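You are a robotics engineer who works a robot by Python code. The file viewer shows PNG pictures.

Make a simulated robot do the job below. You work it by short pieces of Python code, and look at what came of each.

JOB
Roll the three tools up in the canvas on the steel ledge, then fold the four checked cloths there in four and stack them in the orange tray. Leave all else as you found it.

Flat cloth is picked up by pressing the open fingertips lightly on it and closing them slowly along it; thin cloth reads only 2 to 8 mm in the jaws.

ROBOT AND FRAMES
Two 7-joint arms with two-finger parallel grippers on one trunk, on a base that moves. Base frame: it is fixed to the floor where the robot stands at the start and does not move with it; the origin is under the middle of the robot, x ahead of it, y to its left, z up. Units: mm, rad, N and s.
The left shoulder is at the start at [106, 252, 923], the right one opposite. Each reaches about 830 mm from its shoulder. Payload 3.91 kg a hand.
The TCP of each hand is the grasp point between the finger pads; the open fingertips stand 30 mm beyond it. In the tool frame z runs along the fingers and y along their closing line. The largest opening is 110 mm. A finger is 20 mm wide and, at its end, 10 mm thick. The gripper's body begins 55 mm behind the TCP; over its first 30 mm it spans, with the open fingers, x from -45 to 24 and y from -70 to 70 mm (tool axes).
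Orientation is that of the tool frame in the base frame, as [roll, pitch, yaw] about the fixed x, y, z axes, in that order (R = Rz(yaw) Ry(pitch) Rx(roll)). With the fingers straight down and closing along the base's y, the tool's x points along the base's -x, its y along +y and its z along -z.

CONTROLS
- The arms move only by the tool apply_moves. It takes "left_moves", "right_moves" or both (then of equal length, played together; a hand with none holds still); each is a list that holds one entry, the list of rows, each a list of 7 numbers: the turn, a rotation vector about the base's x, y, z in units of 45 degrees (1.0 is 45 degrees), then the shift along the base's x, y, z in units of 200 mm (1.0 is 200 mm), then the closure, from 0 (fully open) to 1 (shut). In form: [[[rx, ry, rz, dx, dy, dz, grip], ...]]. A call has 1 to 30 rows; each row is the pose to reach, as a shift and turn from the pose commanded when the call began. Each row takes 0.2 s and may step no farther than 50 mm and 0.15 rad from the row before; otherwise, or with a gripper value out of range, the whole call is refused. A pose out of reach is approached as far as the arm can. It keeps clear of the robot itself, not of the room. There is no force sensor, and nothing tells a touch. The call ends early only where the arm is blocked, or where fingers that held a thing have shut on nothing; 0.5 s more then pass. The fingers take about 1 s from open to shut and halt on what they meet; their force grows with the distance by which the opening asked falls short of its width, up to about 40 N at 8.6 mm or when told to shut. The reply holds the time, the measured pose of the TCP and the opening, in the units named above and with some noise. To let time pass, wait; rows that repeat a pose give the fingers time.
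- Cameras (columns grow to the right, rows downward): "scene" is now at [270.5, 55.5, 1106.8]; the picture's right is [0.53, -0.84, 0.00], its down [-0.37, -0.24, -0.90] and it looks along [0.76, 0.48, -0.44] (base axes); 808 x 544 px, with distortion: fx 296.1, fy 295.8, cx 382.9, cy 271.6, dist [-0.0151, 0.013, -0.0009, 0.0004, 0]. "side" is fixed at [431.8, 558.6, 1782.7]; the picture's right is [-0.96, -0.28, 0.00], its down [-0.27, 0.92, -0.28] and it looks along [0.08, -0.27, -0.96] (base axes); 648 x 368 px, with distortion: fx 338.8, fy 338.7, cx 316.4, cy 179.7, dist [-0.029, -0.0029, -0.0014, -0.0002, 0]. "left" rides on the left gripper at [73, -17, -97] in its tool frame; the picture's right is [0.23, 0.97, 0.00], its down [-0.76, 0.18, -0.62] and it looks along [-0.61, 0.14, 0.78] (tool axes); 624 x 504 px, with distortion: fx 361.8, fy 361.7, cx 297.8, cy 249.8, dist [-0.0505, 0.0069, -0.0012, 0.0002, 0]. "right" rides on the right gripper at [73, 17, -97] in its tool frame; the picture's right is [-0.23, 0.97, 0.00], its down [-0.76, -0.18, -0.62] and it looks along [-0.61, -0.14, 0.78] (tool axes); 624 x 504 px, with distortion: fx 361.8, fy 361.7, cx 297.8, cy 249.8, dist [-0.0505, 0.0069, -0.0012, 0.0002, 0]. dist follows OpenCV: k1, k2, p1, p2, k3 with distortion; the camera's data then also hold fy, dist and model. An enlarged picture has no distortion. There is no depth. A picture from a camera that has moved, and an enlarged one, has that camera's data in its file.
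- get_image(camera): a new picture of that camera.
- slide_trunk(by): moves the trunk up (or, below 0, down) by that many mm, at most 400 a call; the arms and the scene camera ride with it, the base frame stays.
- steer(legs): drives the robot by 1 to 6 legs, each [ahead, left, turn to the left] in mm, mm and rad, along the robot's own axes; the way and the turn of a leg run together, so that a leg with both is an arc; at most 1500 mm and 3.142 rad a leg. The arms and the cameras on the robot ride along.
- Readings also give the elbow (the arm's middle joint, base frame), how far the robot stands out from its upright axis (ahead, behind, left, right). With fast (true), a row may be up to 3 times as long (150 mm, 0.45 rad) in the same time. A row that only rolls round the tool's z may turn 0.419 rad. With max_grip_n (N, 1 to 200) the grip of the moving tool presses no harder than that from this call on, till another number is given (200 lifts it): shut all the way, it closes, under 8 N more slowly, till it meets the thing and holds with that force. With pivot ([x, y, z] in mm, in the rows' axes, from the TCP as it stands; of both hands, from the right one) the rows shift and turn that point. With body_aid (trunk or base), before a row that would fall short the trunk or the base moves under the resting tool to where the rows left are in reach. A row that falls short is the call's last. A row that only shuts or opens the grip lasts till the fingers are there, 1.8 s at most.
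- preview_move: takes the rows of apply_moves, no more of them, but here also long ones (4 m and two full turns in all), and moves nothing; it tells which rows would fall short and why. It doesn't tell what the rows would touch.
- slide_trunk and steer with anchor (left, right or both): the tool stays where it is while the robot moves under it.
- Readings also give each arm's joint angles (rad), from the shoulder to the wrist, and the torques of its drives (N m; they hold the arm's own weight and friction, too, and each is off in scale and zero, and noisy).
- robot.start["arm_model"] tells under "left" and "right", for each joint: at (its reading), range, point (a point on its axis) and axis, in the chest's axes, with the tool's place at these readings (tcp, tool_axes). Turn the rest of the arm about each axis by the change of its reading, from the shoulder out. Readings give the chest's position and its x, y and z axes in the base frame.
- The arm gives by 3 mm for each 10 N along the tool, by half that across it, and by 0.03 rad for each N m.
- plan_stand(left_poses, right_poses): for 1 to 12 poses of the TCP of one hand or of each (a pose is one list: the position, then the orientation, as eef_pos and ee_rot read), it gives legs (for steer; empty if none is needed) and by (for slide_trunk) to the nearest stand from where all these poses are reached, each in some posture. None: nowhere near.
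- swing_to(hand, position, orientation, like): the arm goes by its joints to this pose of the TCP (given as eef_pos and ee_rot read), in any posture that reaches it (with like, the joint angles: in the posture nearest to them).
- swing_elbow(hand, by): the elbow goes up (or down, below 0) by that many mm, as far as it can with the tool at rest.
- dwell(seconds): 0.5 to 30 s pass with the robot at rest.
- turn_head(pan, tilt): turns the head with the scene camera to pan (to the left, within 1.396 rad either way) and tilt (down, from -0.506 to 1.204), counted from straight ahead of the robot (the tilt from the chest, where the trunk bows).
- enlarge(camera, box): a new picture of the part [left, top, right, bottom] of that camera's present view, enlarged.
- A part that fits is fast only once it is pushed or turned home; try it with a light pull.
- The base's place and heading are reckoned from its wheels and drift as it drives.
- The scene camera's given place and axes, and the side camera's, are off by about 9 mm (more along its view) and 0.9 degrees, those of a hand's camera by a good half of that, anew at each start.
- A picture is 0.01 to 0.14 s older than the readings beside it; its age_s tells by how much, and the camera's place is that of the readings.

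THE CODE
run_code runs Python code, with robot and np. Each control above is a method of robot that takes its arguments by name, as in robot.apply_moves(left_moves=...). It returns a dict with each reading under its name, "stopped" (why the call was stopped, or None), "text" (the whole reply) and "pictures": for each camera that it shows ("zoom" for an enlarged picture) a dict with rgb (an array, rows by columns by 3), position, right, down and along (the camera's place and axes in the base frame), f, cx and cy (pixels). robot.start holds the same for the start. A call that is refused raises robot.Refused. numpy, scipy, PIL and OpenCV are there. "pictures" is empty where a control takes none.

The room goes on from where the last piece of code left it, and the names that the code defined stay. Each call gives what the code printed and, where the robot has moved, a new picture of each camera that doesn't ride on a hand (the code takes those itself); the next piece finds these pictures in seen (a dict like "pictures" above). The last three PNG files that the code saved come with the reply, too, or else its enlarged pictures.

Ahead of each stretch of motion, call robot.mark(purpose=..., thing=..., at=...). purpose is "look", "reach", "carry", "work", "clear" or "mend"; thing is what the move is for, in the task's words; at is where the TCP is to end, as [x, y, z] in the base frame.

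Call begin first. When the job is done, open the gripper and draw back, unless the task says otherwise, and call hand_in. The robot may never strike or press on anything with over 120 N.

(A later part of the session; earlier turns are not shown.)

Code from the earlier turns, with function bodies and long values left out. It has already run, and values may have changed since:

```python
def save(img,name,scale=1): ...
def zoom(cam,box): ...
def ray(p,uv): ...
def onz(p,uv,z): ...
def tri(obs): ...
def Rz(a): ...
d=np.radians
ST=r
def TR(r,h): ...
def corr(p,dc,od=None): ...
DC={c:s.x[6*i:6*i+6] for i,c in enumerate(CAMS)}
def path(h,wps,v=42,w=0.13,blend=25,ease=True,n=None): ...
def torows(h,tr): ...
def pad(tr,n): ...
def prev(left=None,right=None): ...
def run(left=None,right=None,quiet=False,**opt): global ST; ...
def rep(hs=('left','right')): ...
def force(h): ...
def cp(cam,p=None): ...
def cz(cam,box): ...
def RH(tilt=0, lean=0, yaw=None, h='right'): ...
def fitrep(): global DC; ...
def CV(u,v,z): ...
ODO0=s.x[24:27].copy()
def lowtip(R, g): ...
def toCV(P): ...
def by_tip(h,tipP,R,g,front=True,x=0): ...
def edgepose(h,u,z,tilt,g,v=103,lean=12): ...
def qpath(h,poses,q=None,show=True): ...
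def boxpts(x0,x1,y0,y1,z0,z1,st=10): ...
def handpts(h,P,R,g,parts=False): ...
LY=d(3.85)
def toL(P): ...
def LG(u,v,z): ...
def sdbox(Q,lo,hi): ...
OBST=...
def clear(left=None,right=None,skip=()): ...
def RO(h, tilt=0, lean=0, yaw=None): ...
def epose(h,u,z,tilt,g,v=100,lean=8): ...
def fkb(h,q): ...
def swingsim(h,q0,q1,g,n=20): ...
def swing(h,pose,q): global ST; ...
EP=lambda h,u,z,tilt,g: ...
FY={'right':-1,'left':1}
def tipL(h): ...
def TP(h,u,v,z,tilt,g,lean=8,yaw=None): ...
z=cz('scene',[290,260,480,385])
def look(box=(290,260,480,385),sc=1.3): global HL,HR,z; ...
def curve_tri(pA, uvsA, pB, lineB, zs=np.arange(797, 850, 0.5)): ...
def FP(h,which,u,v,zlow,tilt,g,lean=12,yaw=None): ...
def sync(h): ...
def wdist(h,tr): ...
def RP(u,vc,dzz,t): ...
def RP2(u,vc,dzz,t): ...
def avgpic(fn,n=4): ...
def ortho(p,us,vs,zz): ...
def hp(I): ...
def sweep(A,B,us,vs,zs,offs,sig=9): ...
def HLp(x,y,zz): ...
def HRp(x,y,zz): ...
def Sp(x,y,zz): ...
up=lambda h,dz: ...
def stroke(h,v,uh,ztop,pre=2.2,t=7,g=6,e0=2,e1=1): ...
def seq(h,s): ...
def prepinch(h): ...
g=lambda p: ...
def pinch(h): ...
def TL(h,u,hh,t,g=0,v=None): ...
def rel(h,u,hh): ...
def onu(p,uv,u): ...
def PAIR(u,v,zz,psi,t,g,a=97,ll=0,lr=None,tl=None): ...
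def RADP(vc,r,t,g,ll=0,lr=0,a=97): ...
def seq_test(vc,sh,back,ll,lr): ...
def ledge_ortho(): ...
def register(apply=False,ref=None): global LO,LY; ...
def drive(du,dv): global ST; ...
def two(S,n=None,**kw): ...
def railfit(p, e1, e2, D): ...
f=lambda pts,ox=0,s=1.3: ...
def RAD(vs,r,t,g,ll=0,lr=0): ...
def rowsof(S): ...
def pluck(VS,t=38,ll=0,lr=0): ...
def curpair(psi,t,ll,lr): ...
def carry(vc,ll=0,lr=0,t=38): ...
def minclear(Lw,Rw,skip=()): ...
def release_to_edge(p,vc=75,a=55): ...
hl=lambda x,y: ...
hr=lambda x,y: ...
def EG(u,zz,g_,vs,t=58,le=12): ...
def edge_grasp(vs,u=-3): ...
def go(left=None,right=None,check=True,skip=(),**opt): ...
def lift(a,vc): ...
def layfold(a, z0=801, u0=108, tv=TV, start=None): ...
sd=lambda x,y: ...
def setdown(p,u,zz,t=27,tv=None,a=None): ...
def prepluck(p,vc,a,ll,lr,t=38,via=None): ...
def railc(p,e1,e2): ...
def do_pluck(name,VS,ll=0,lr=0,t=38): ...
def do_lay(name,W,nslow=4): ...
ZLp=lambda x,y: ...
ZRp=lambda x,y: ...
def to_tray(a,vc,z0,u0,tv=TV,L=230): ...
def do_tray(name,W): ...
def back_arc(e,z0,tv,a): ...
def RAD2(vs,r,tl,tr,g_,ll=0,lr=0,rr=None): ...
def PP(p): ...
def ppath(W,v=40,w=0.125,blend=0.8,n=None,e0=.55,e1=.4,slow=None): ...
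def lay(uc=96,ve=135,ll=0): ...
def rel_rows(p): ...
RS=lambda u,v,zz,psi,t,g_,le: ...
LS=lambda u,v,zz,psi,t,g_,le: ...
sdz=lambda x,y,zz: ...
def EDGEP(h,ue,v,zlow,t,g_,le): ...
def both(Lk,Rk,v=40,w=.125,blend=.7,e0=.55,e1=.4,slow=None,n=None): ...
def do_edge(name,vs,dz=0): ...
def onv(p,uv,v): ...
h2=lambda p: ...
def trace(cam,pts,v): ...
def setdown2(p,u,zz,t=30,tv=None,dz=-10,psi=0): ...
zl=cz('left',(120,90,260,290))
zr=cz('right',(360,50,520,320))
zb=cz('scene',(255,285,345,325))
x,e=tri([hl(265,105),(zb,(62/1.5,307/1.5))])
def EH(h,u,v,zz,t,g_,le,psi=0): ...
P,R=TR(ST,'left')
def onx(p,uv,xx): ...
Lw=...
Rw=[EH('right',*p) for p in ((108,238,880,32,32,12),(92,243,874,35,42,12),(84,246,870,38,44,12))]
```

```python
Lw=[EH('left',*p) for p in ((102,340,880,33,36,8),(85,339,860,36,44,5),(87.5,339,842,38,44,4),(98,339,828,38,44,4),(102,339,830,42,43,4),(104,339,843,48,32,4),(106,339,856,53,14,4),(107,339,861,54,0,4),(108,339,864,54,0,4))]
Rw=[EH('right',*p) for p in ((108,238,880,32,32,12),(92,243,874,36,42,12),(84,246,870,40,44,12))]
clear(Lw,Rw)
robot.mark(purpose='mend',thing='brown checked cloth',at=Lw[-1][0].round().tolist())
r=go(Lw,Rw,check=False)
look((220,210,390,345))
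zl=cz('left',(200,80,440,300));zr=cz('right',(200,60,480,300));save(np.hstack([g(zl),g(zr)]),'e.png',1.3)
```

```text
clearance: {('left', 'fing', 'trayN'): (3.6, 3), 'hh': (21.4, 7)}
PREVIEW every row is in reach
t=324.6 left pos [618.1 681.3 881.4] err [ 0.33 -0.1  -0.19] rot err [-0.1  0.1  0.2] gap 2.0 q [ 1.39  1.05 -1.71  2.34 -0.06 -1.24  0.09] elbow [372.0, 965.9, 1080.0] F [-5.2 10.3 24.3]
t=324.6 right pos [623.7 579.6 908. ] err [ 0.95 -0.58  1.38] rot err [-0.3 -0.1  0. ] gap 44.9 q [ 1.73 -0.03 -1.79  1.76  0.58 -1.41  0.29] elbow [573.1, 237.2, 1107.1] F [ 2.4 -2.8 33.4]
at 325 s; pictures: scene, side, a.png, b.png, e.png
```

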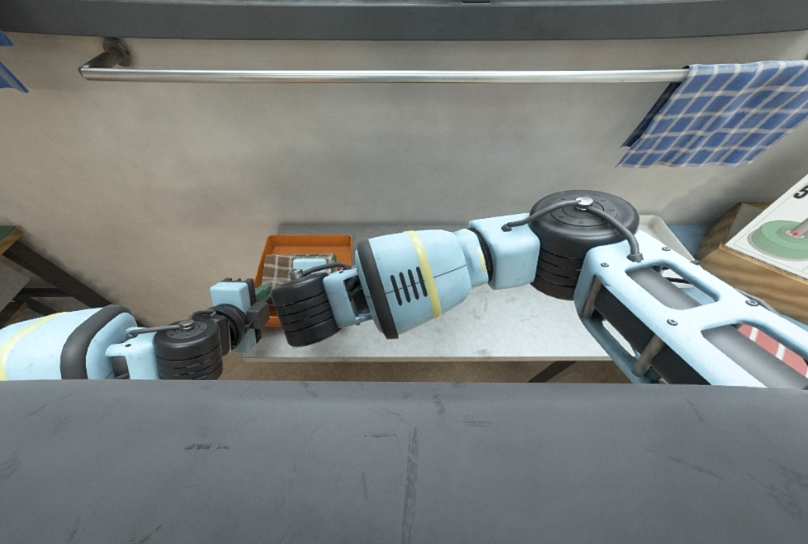

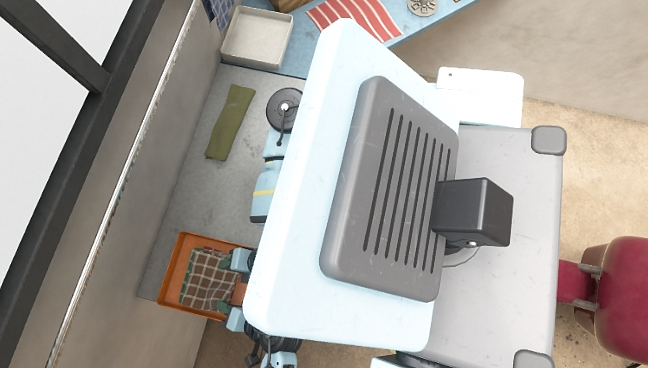

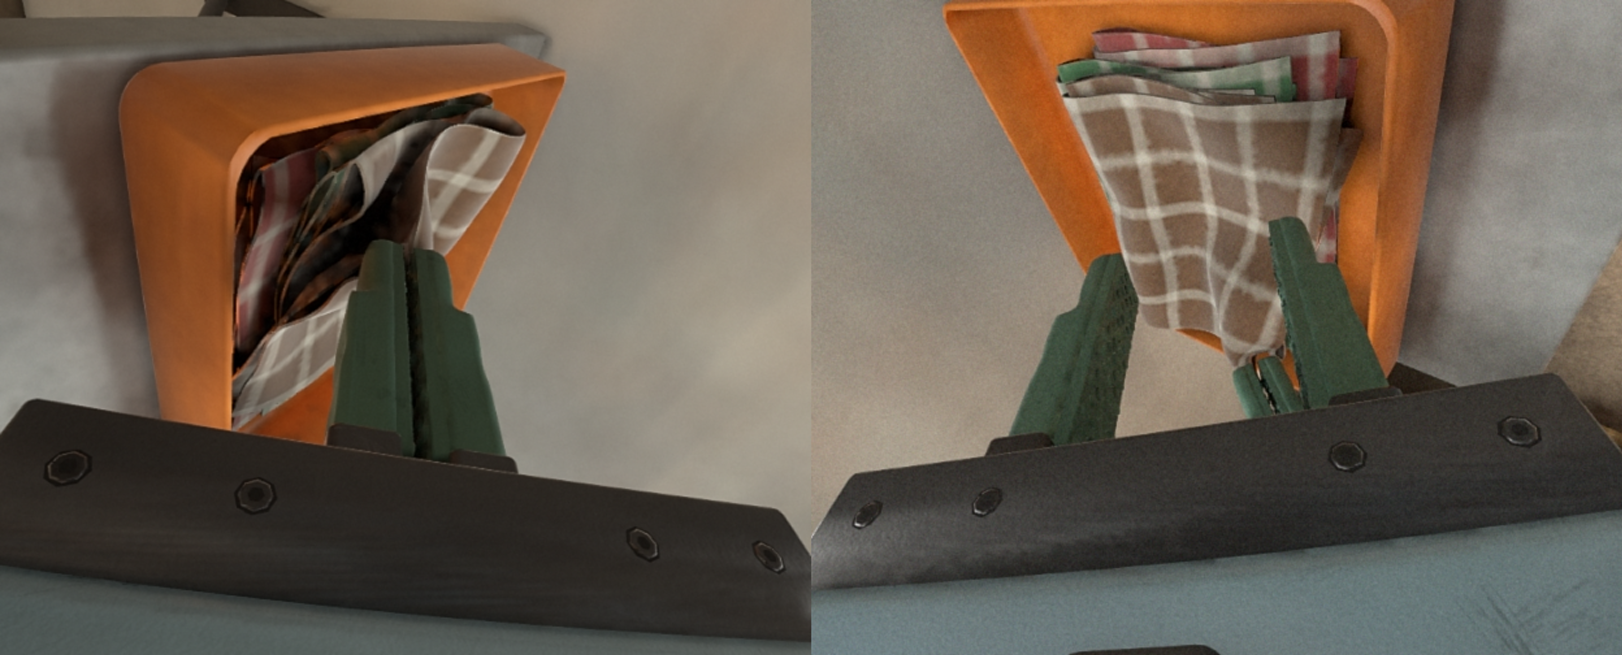

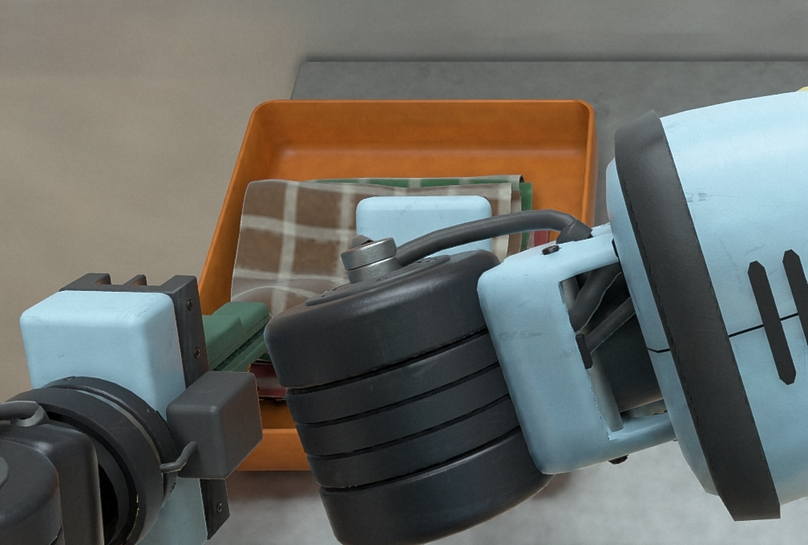

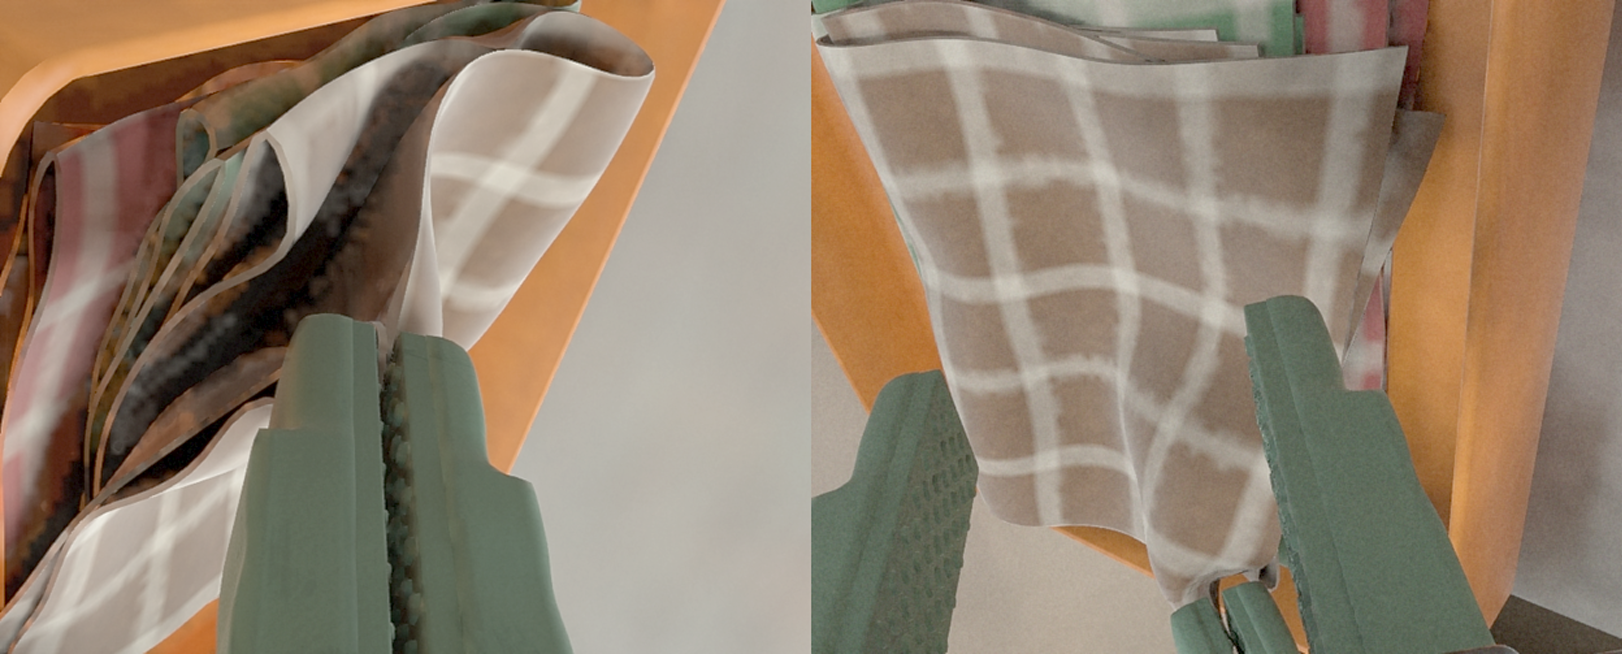

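```python
zl=cz('left',(270,140,350,220));zr=cz('right',(310,240,400,320));save(np.hstack([g(zl),g(zr)]),'e.png',1.3)
zl2=cz('left',(170,170,290,340));save(g(zl2),'c.png',1.5)
```

```text
at 325 s; pictures: e.png, c.png
```

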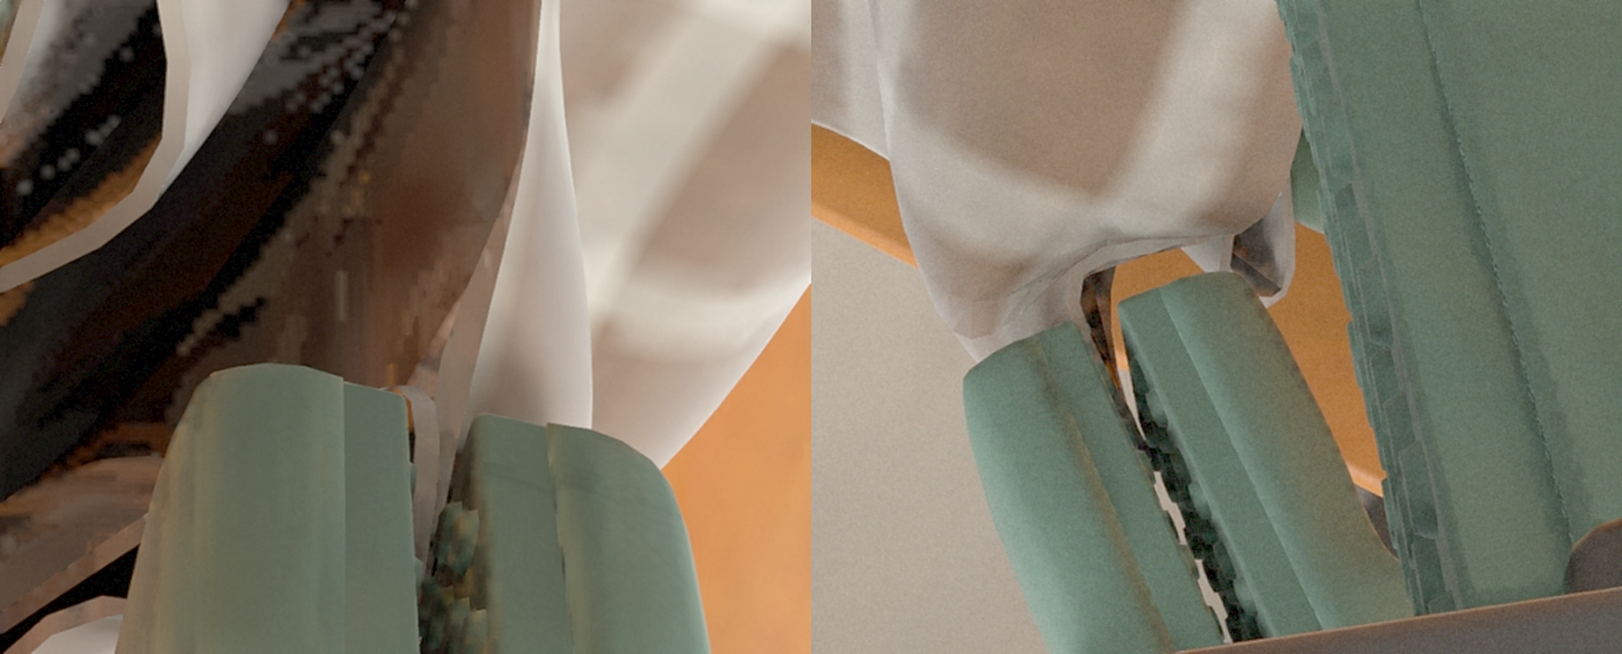

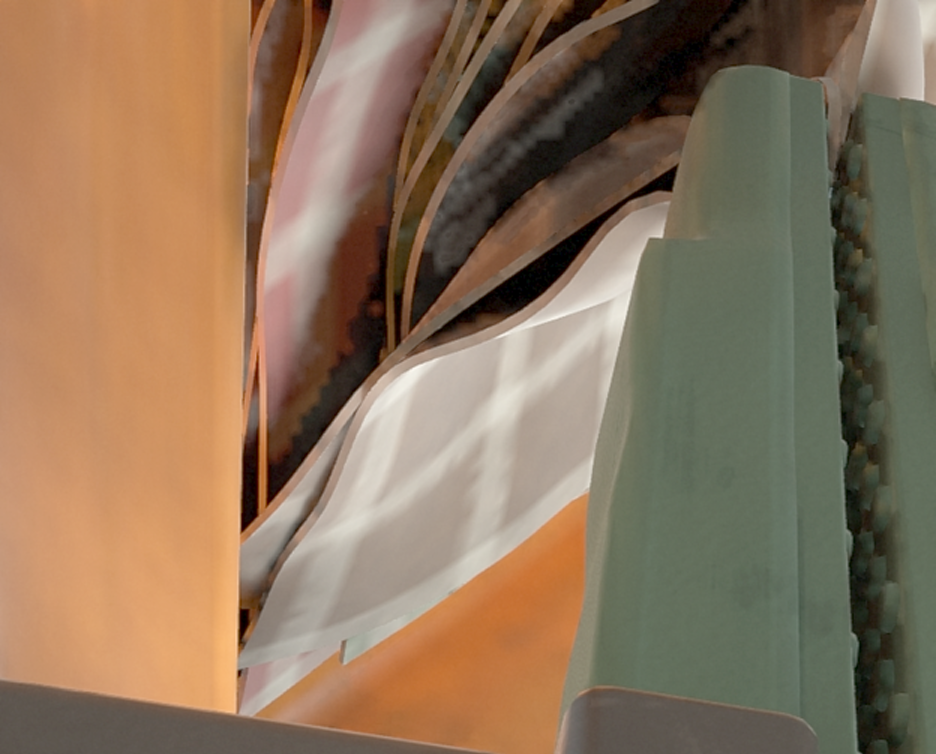

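```python
Lw=[EH('left',*p) for p in ((112,340,878,51,0,7),(120,340,895,47,0,10),(124,340,902,45,0,12))]
Rw=[EH('right',*p) for p in ((82,248,868,40,44,16),(80,251,866,40,44,20),(80,252,865,40,44,22))]
clear(Lw,Rw)
robot.mark(purpose='mend',thing='brown checked cloth',at=Lw[-1][0].round().tolist())
r=go(Lw,Rw,check=False)
look((220,210,390,345))
zl=cz('left',(120,80,400,350));zr=cz('right',(200,40,500,320));save(np.hstack([g(zl),g(zr)]),'e.png',1.3)
```

```text
clearance: {('right', 'fing', 'trayN'): (18.8, 2), 'hh': (32.4, 0)}
PREVIEW every row is in reach
t=325.5 left pos [637.9 687.7 922.8] err [ 1.05 -0.14  0.05] rot err [-0.  -0.1  0.1] gap 2.0 q [ 1.57  1.15 -1.64  2.33  0.4  -0.99 -0.11] elbow [361.9, 983.0, 1122.9] F [-2.9  7.  21.6]
t=325.5 right pos [621.  580.7 901.1] err [ 1.32 -0.28  0.65] rot err [-0.2 -0.4  0. ] gap 44.9 q [ 1.7   0.06 -1.8   1.83  0.47 -1.23  0.29] elbow [574.0, 205.9, 1095.2] F [ 1.8 -3.7 32. ]
at 326 s; pictures: scene, side, a.png, b.png, e.png
```

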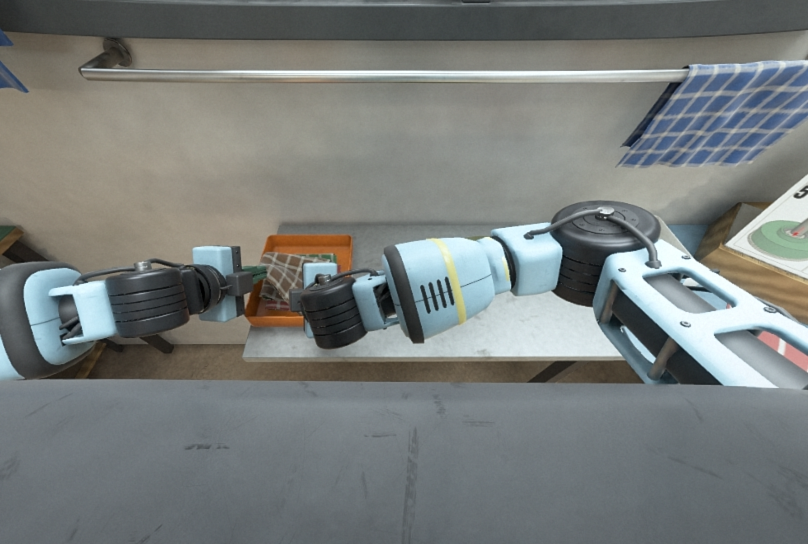

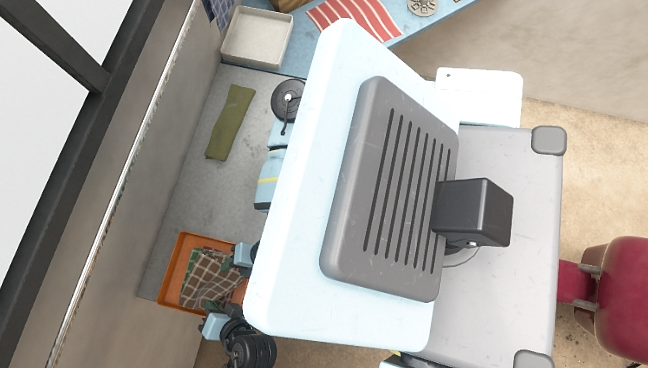

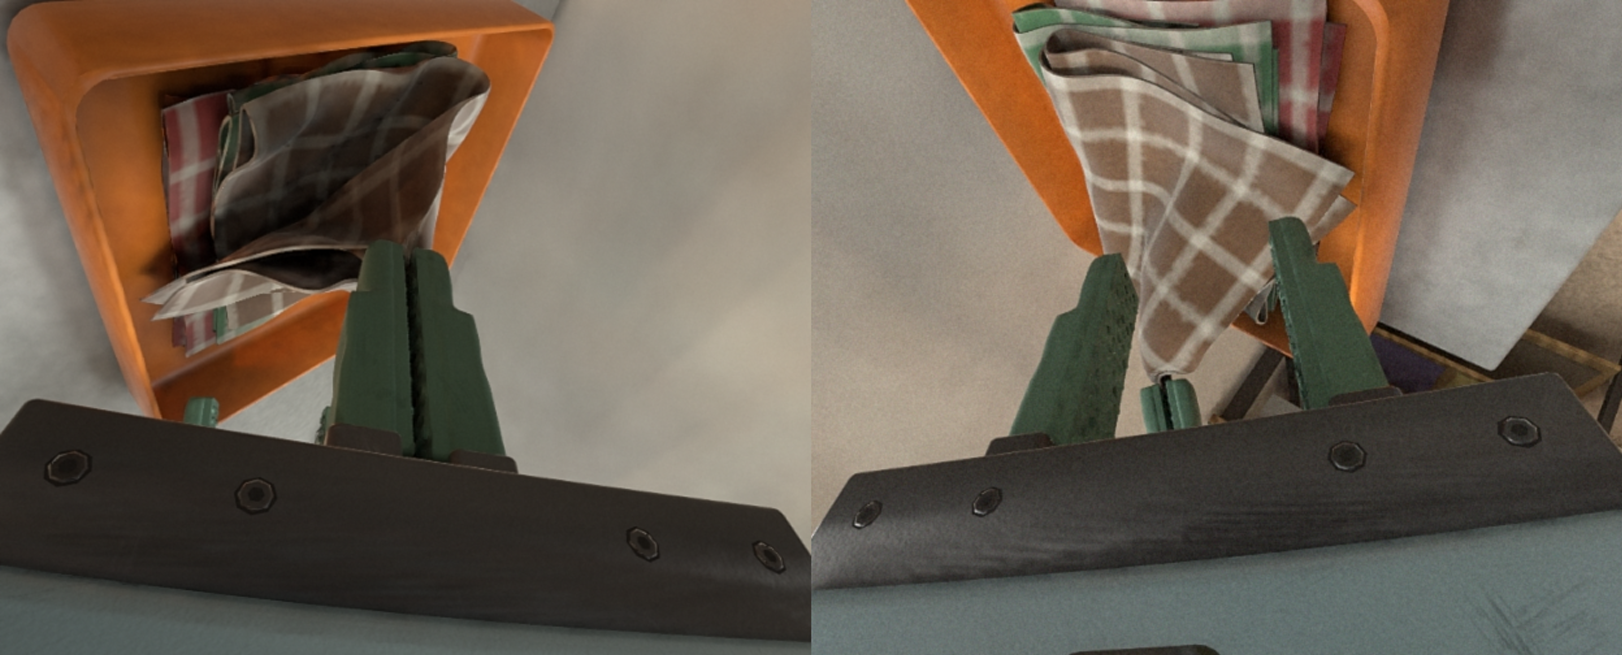

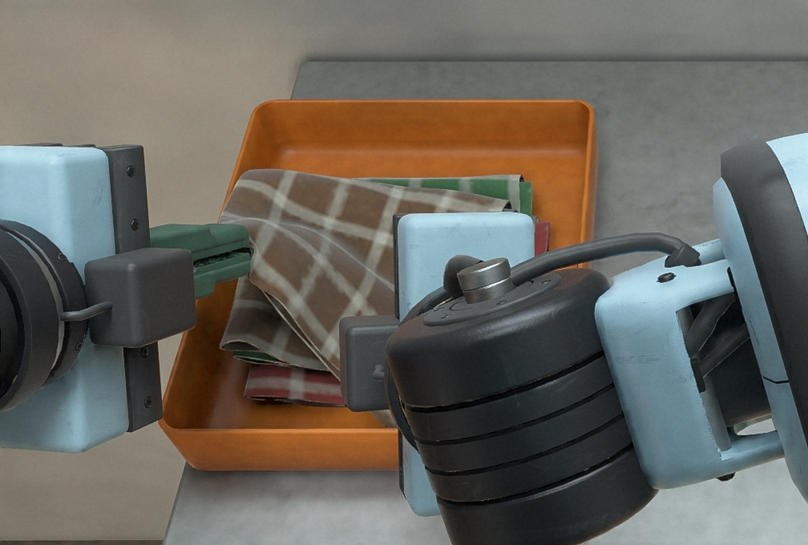

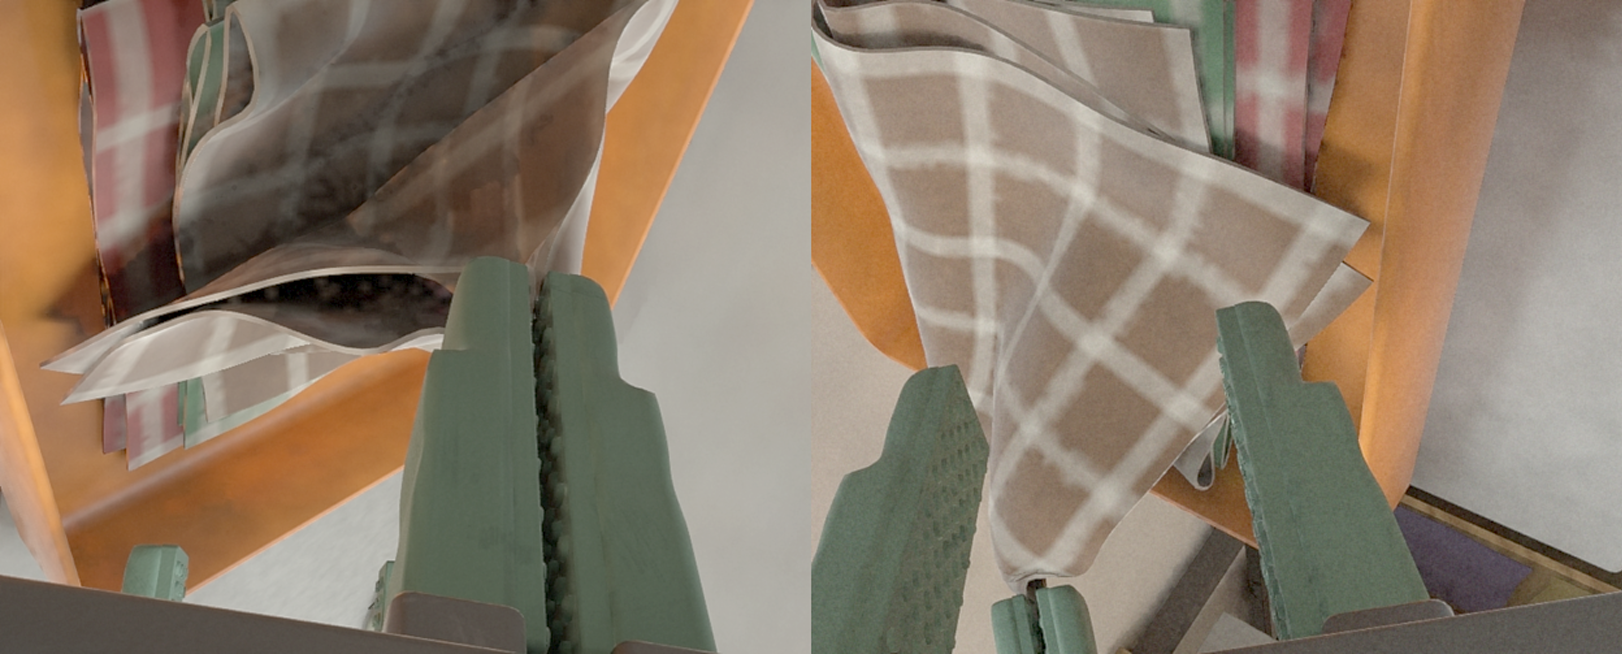

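```python
el=lambda x,y:(zl,(x/1.3,y/1.3));er=lambda x,y:(zr,((x-811.2)/1.3,y/1.3))
for nm,a_,b_ in (('outer corner',(61,405),(1370,224)),('inner corner',(41,368),(1373,280)),('bottom inner corner',(185,447),(1190,28))):
    x,e=tri([el(*a_),er(*b_)]);print(nm,toL(x)[0].round(1),np.round(e,1))
zs=corr(zoom('side',(175,235,255,325)),DC['side'],ODO0);save(zs['rgb'],'d.png',1.8)
zl3=cz('left',(100,170,300,270));save(g(zl3),'c.png',2)
# epipolar match along the outer edge: right-camera points against the left-camera curve
curveL=np.array([(61,405),(100,365),(140,333),(180,315),(215,308),(260,320),(320,343),(370,352),(410,340),(445,330)],float)
def match(pr,curve):
    C=np.vstack([np.linspace(a_,b_,12) for a_,b_ in zip(curve,curve[1:])]);best=[]
    for c in C:
        x,e=tri([el(*c),er(*pr)]);best.append((e[0],toL(x)[0],c))
    b=min(best,key=lambda t:t[0]);return b[1].round(0),round(b[0],1),b[2].round(0)
for pr in ((1330,272),(1290,325),(1210,425),(1160,475),(1115,525)): print(pr,match(pr,curveL))
```

```text
outer corner [ 76.6 258.  818. ] [0. 0.]
inner corner [ 74.5 272.9 818.1] [0.2 0.2]
bottom inner corner [108.4 220.7 821.6] [2.8 2.8]
(1330, 272) (array([ 83., 270., 822.]), 0.2, array([ 89., 376.]))
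(1290, 325) (array([ 88., 283., 829.]), 0.0, array([122., 348.]))
(1210, 425) (array([100., 306., 848.]), 0.1, array([215., 308.]))
(1160, 475) (array([106., 312., 864.]), 0.1, array([287., 330.]))
(1115, 525) (array([111., 318., 880.]), 0.2, array([361., 350.]))
at 326 s; pictures: d.png, c.png
```

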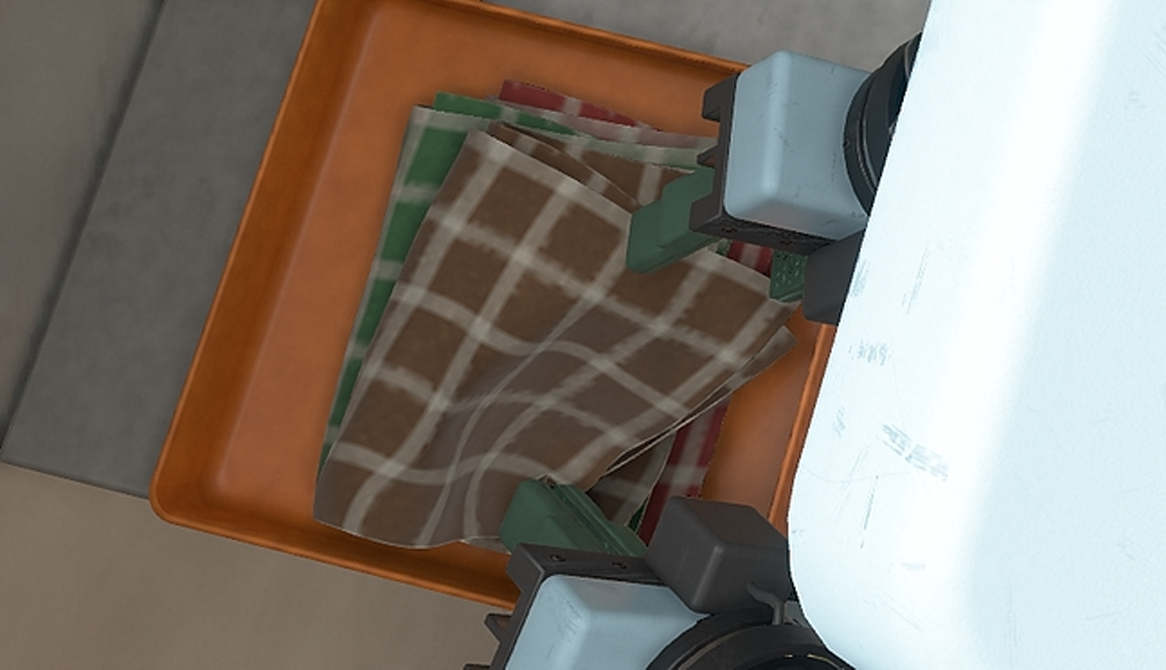

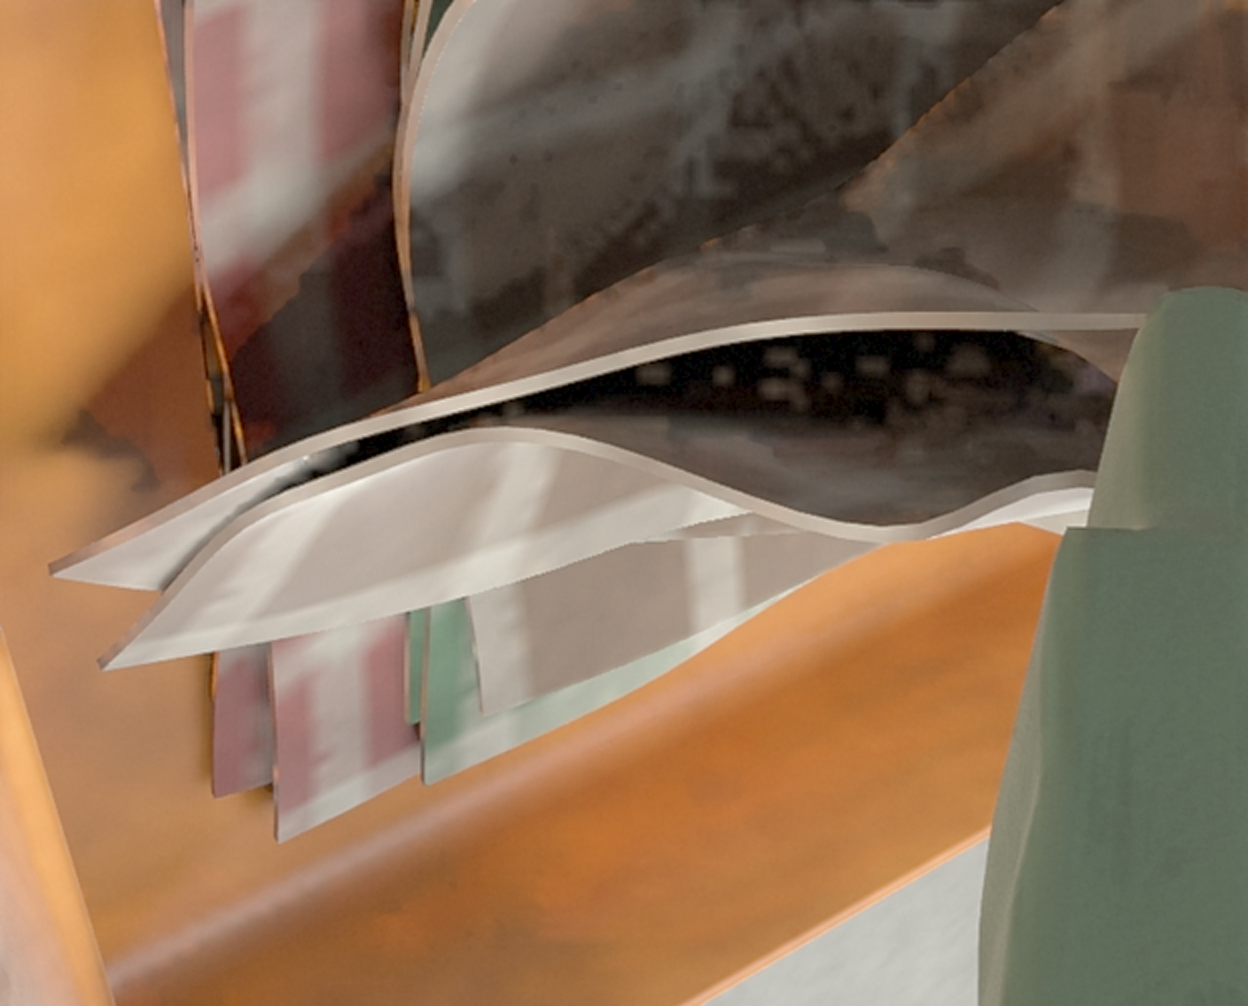

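```python
zb=cz('scene',(262,255,322,310));save(g(zb),'c.png',1.5)
zr3=cz('right',(220,80,460,310));save(g(zr3),'d.png',2)
print(zb['rgb'].shape,zr3['rgb'].shape)
```

```text
(545, 808, 3) (503, 624, 3)
at 326 s; pictures: c.png, d.png
```

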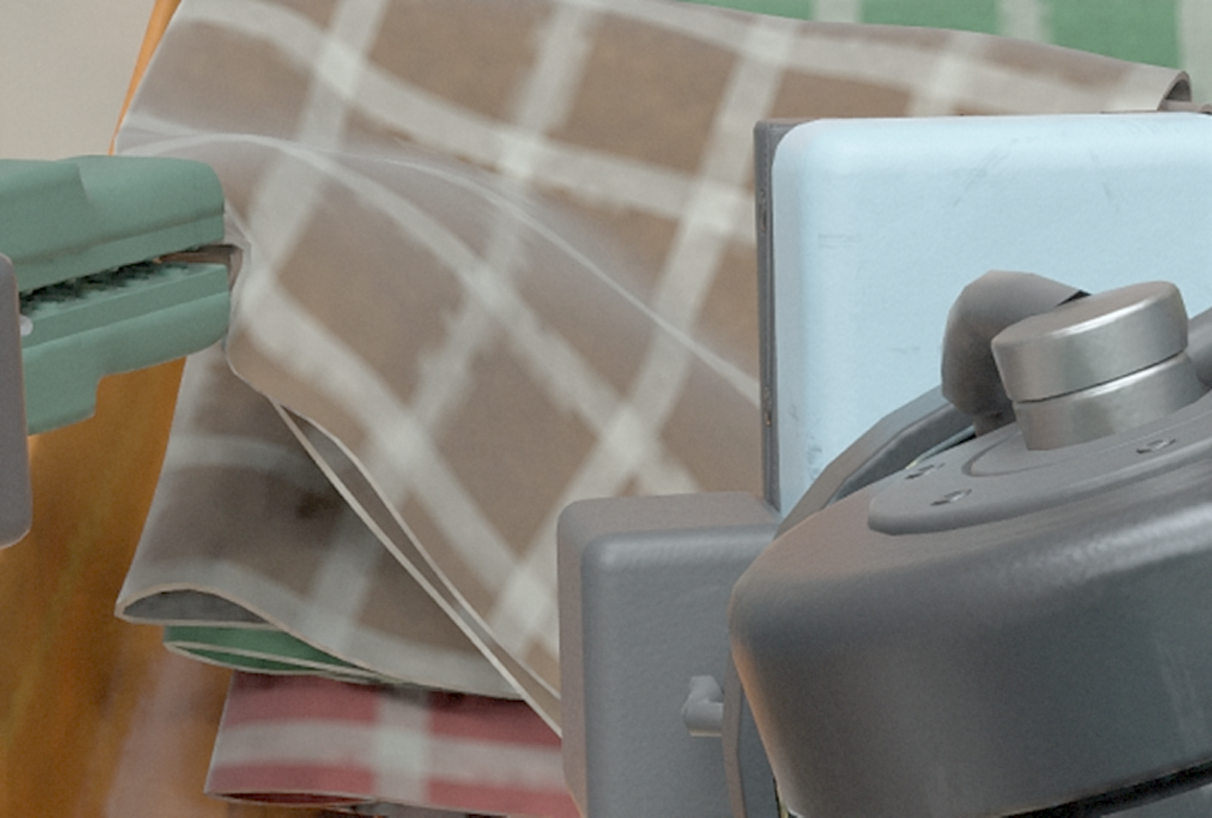

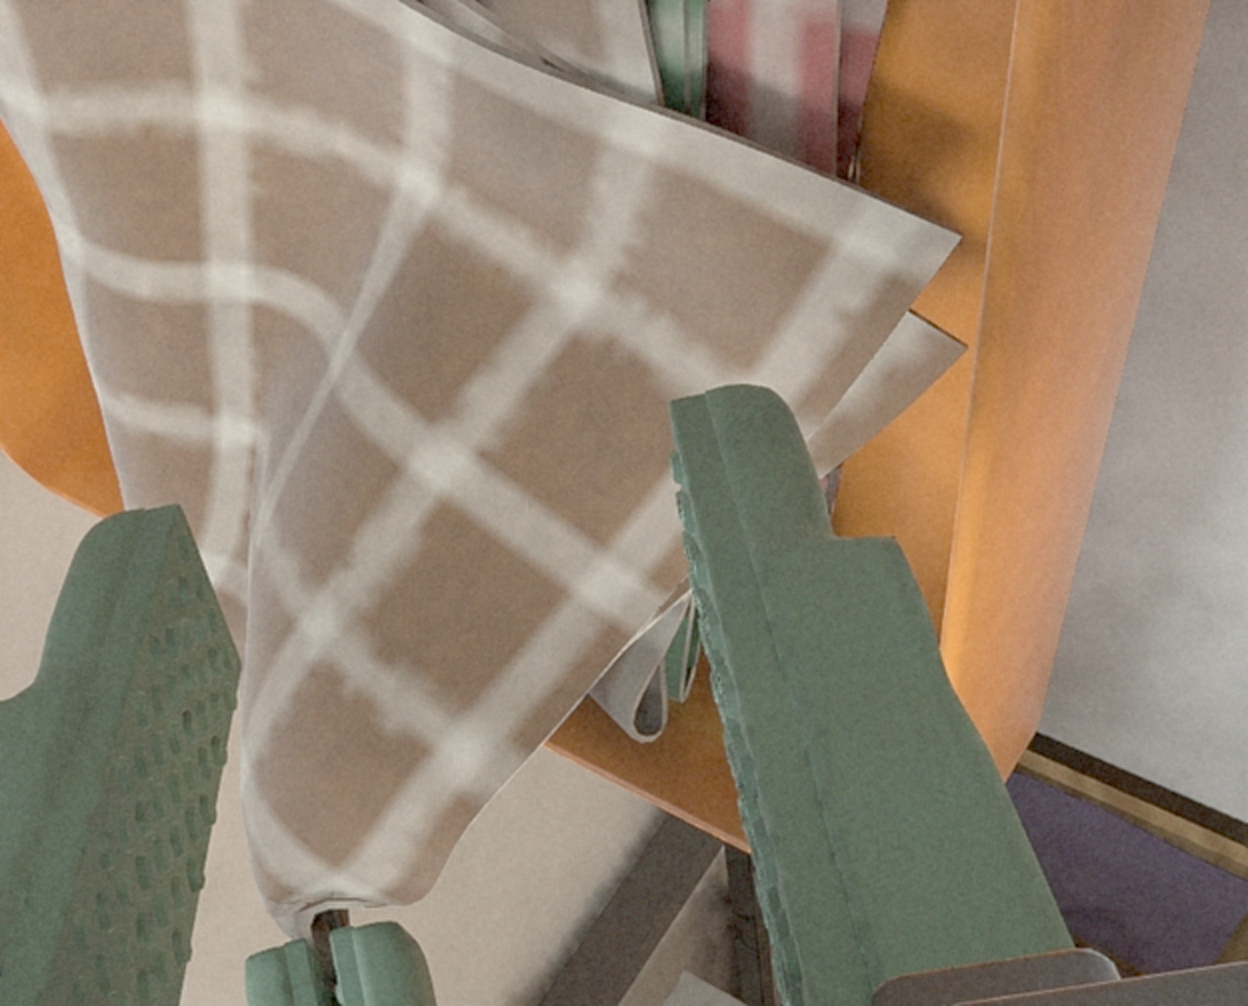

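```python
SH={}
for nm,a_,b_ in (('hem s4',(340,885),(255,290)),('hem s3',(467,755),(405,450)),('hem s2',(605,582),(520,597)),('s7 s3',(318,622),(487,283)),('s7 s2',(442,460),(622,440)),('s6 s2',(340,355),(678,335)),('s5 s2',(228,282),(722,205)),('s5 s3',(235,432),(520,155))):
    x,e=tri([(zr3,h2(a_)),(zb,(b_[0]/1.5,b_[1]/1.5))]);SH[nm]=toL(x)[0];print(nm,toL(x)[0].round(0),np.round(e,1))
for nm,a_,b_ in (('s7 s1',(580,295),(650,330)),('s6 s1',(420,185),(590,293)),('s7 s0',(635,140),(680,255)),('s7 s2',(442,460),(602,380))):
    x,e=tri([(zr3,h2(a_)),(zs,(b_[0]/1.8,b_[1]/1.8))]);print(nm,toL(x)[0].round(0),np.round(e,1))
cI=np.array([(50,572),(170,512),(300,450),(440,408),(600,375),(730,340),(850,320),(1000,318),(1140,320)],float)
C=np.vstack([np.linspace(a_,b_,20) for a_,b_ in zip(cI,cI[1:])])
for pr in ((275,405),(330,480),(400,560),(480,645),(560,735)):
    b=min([(lambda x,e:(e[0],toL(x)[0],c))(*tri([(zl3,h2(c)),(zb,(pr[0]/1.5,pr[1]/1.5))])) for c in C],key=lambda t:t[0]);print('inner',b[1].round(0),round(b[0],1),b[2].round(0))
```

```text
hem s4 [124. 327. 897.] [0.5 0.5]
hem s3 [113. 311. 876.] [0.2 0.2]
hem s2 [108. 302. 849.] [0.1 0.1]
s7 s3 [144. 308. 870.] [0.5 0.5]
s7 s2 [134. 294. 847.] [0.1 0.1]
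s6 s2 [158. 292. 839.] [0.2 0.2]
s5 s2 [183. 291. 835.] [1. 1.]
s5 s3 [187. 319. 843.] [0.5 0.5]
s7 s1 [129. 286. 820.] [1.1 1.1]
s6 s1 [156. 278. 817.] [0.9 0.9]
s7 s0 [123. 259. 816.] [4.9 4.9]
s7 s2 [138. 303. 841.] [2. 2.]
inner [121. 330. 875.] 0.1 [968. 318.]
inner [115. 325. 866.] 0.0 [818. 325.]
inner [108. 316. 856.] 0.0 [662. 358.]
inner [101. 307. 846.] 0.1 [507. 394.]
inner [ 93. 297. 836.] 0.1 [344. 437.]
at 326 s; pictures: none, as the robot has not moved
```

```python
def EHR(h,u,v,zz,t,g_,le,psi=0,roll=0):
    R=RO(h,t,le,LY+d(psi))@Rz(d(roll));return (LG(u,v,zz)-R@np.array([0,-FY[h]*g_/2,30]),R,g_)
for ro in (50,-50):
    P,R,g_=EHR('right',125,332,849,52,48,5,0,ro);print(ro,'closing',(Rz(LY).T@(R[:,1]*FY['right'])).round(2),'f',(Rz(LY).T@R[:,2]).round(2),'x',(Rz(LY).T@R[:,0]).round(2))
print(ST["right joints allow a turn about the tool's z of"])
G=np.array([[(75,265,818),(88,289,828),(101,307,847),(114,323,869),(124,335,893)],[(110,252,822),(125,280,828),(134,298,846),(144,314,868),(150,338,880)],[(140,244,826),(156,270,828),(158,294,838),(165,318,850),(172,342,860)],[(170,236,828),(180,262,830),(183,291,835),(187,319,843),(192,345,855)]],float)
from scipy.ndimage import zoom as nz
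GS=np.stack([nz(G[...,i],8,order=1) for i in range(3)],-1).reshape(-1,3)
from scipy.spatial import cKDTree
def fingers(P,R,g_):
    return [toL(np.vstack([boxpts(-10,10,s*g_/2,s*(g_/2+10),2,30,3),boxpts(-10,10,s*g_/2,s*(g_/2+14),-55,2,5)])@R.T+P) for s in (-FY['right'],FY['right'])]
def sheetclr(tr):
    T=cKDTree(GS)
    for k in tr:
        lo,up=fingers(*k);print('lower',T.query(lo)[0].min().round(1),'zmin',lo[:,2].min().round(0),'upper',T.query(up)[0].min().round(1))
```

```text
50 closing [ 0.45 -0.76  0.47] f [ 0.79  0.09 -0.61] x [-0.43 -0.64 -0.64]
-50 closing [0.34 0.76 0.55] f [ 0.79  0.09 -0.61] x [ 0.52 -0.64  0.57]
[3.316, -1.92]
at 326 s; pictures: none, as the robot has not moved
```

```python
Lk=[EH('left',124,340,903,36,0,20),EH('left',125,341,904,27,0,28),EH('left',125,341,904,25,0,30)]
Rk=[EHR('right',80,292,876,47,48,14,0,28),EHR('right',90,328,876,52,50,6,0,50),EHR('right',124,332,851,52,50,6,0,50)]
Lw,Rw=both(Lk,Rk,v=30,w=.135,blend=.5,e1=.5)
print(len(Lw));clear(Lw,Rw);sheetclr(Rw);print(wdist('left',Lw),wdist('right',Rw));prev(Lw,Rw)
```

```text
10
clearance: {('right', 'fing', 'trayN'): (19.3, 0), 'hh': (2.2, 8)}
lower 41.2 zmin 857.0 upper 62.7
lower 40.4 zmin 859.0 upper 61.1
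lower 39.6 zmin 862.0 upper 59.7
lower 38.0 zmin 864.0 upper 58.3
lower 34.1 zmin 865.0 upper 54.4
lower 29.4 zmin 865.0 upper 49.3
lower 26.1 zmin 865.0 upper 44.2
lower 17.6 zmin 860.0 upper 37.8
lower 9.3 zmin 848.0 upper 25.6
lower 8.9 zmin 840.0 upper 20.2
[311. 316. 323. 330. 338. 348. 359. 369. 373. 376.] [442. 447. 455. 463. 474. 487. 501. 517. 531. 540.]
PREVIEW every row is in reach
at 326 s; pictures: scene, side
```

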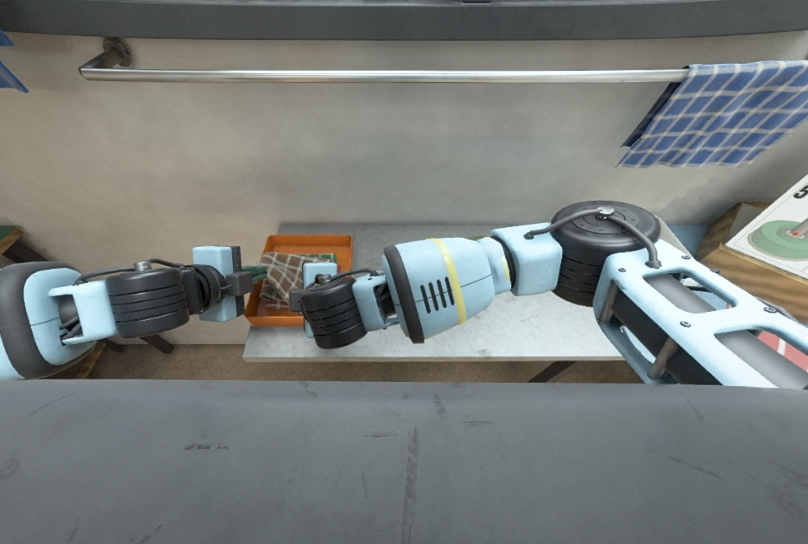

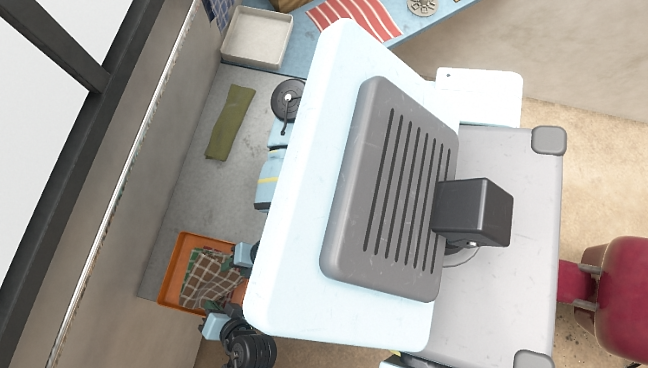

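```python
def hh(a_,b_): return cKDTree(handpts('left',*a_)).query(handpts('right',*b_))[0].min().round(1)
T=cKDTree(GS)
for tl,ll_ in ((25,30),(15,30),(10,25),(20,36)):
    A=EH('left',125,341,904,tl,0,ll_)
    for tr_,lr_,ro in ((52,14,45),(56,14,45),(56,20,40),(52,22,35)):
        B=EHR('right',123,333,851,tr_,42,lr_,0,ro);B0=(B[0]-35*B[1][:,2],B[1],B[2]);Bm=(B[0]-18*B[1][:,2],B[1],B[2])
        lo,up=fingers(*B)
        print(tl,ll_,tr_,lr_,ro,'hh',hh(A,B),hh(A,Bm),hh(A,B0),'sheet',T.query(lo)[0].min().round(1),T.query(up)[0].min().round(1),'zmin',lo[:,2].min().round(0))
```

```text
25 30 52 14 45 hh 9.7 11.1 9.7 sheet 7.2 9.9 zmin 840.0
25 30 56 14 45 hh 16.8 17.0 16.7 sheet 7.7 10.4 zmin 839.0
25 30 56 20 40 hh 27.3 27.5 28.5 sheet 4.9 9.5 zmin 839.0
25 30 52 22 35 hh 27.2 27.5 28.7 sheet 3.0 9.1 zmin 839.0
15 30 52 14 45 hh 23.2 23.7 23.2 sheet 7.2 9.9 zmin 840.0
15 30 56 14 45 hh 29.5 29.7 29.5 sheet 7.7 10.4 zmin 839.0
15 30 56 20 40 hh 31.2 31.2 31.3 sheet 4.9 9.5 zmin 839.0
15 30 52 22 35 hh 29.0 29.0 29.1 sheet 3.0 9.1 zmin 839.0
10 25 52 14 45 hh 25.9 25.7 26.0 sheet 7.2 9.9 zmin 840.0
10 25 56 14 45 hh 31.0 31.0 31.0 sheet 7.7 10.4 zmin 839.0
10 25 56 20 40 hh 30.6 30.4 30.8 sheet 4.9 9.5 zmin 839.0
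10 25 52 22 35 hh 28.3 28.1 28.4 sheet 3.0 9.1 zmin 839.0
20 36 52 14 45 hh 21.6 21.4 21.5 sheet 7.2 9.9 zmin 840.0
20 36 56 14 45 hh 28.4 27.8 28.3 sheet 7.7 10.4 zmin 839.0
20 36 56 20 40 hh 32.0 32.0 32.0 sheet 4.9 9.5 zmin 839.0
20 36 52 22 35 hh 29.9 29.9 30.0 sheet 3.0 9.1 zmin 839.0
at 326 s; pictures: none, as the robot has not moved
```

```python
Lk=[EH('left',124,340,903,31,0,21),EH('left',125,341,904,21,0,28),EH('left',125,341,904,20,0,28)]
B=EHR('right',124,334,855,56,44,15,0,45)
Rk=[EHR('right',80,292,874,48,44,19,0,25),(B[0]-36*B[1][:,2],B[1],B[2]),B]
Lw,Rw=both(Lk,Rk,v=30,w=.135,blend=.5,e1=.5)
print(len(Lw));sheetclr(Rw)
if minclear(Lw,Rw)>12:
    robot.mark(purpose='mend',thing='brown checked cloth',at=Rw[-1][0].round().tolist())
    r=go(Lw,Rw,check=False)
look((220,210,390,345))
```

```text
8
lower 40.5 zmin 857.0 upper 61.7
lower 38.8 zmin 859.0 upper 58.2
lower 37.0 zmin 862.0 upper 54.7
lower 31.8 zmin 863.0 upper 48.9
lower 24.4 zmin 863.0 upper 41.9
lower 15.6 zmin 861.0 upper 34.7
lower 6.7 zmin 851.0 upper 22.6
lower 6.6 zmin 843.0 upper 14.3
clearance: {('right', 'fing', 'trayN'): (19.3, 0), 'hh': (18.5, 5)}
PREVIEW every row is in reach
t=327.7 left pos [649.9 697.7 928.8] err [ 0.98  0.19 -0.09] rot err [ 0.   0.1 -0.1] gap 2.0 q [ 1.74  1.17 -1.64  2.04  1.46 -0.79 -0.79] elbow [364.0, 986.2, 1152.1] F [ 2.9  3.9 20.3]
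t=327.7 right pos [648.7 653.7 882.8] err [0.77 0.22 0.95] rot err [-0.1  0.1  0. ] gap 44.9 q [ 1.43 -0.2  -1.69  1.43  0.07 -1.35  0.9 ] elbow [523.9, 288.9, 1024.0] F [ 6.6  3.9 28.1]
at 328 s; pictures: scene, side, a.png, b.png
```

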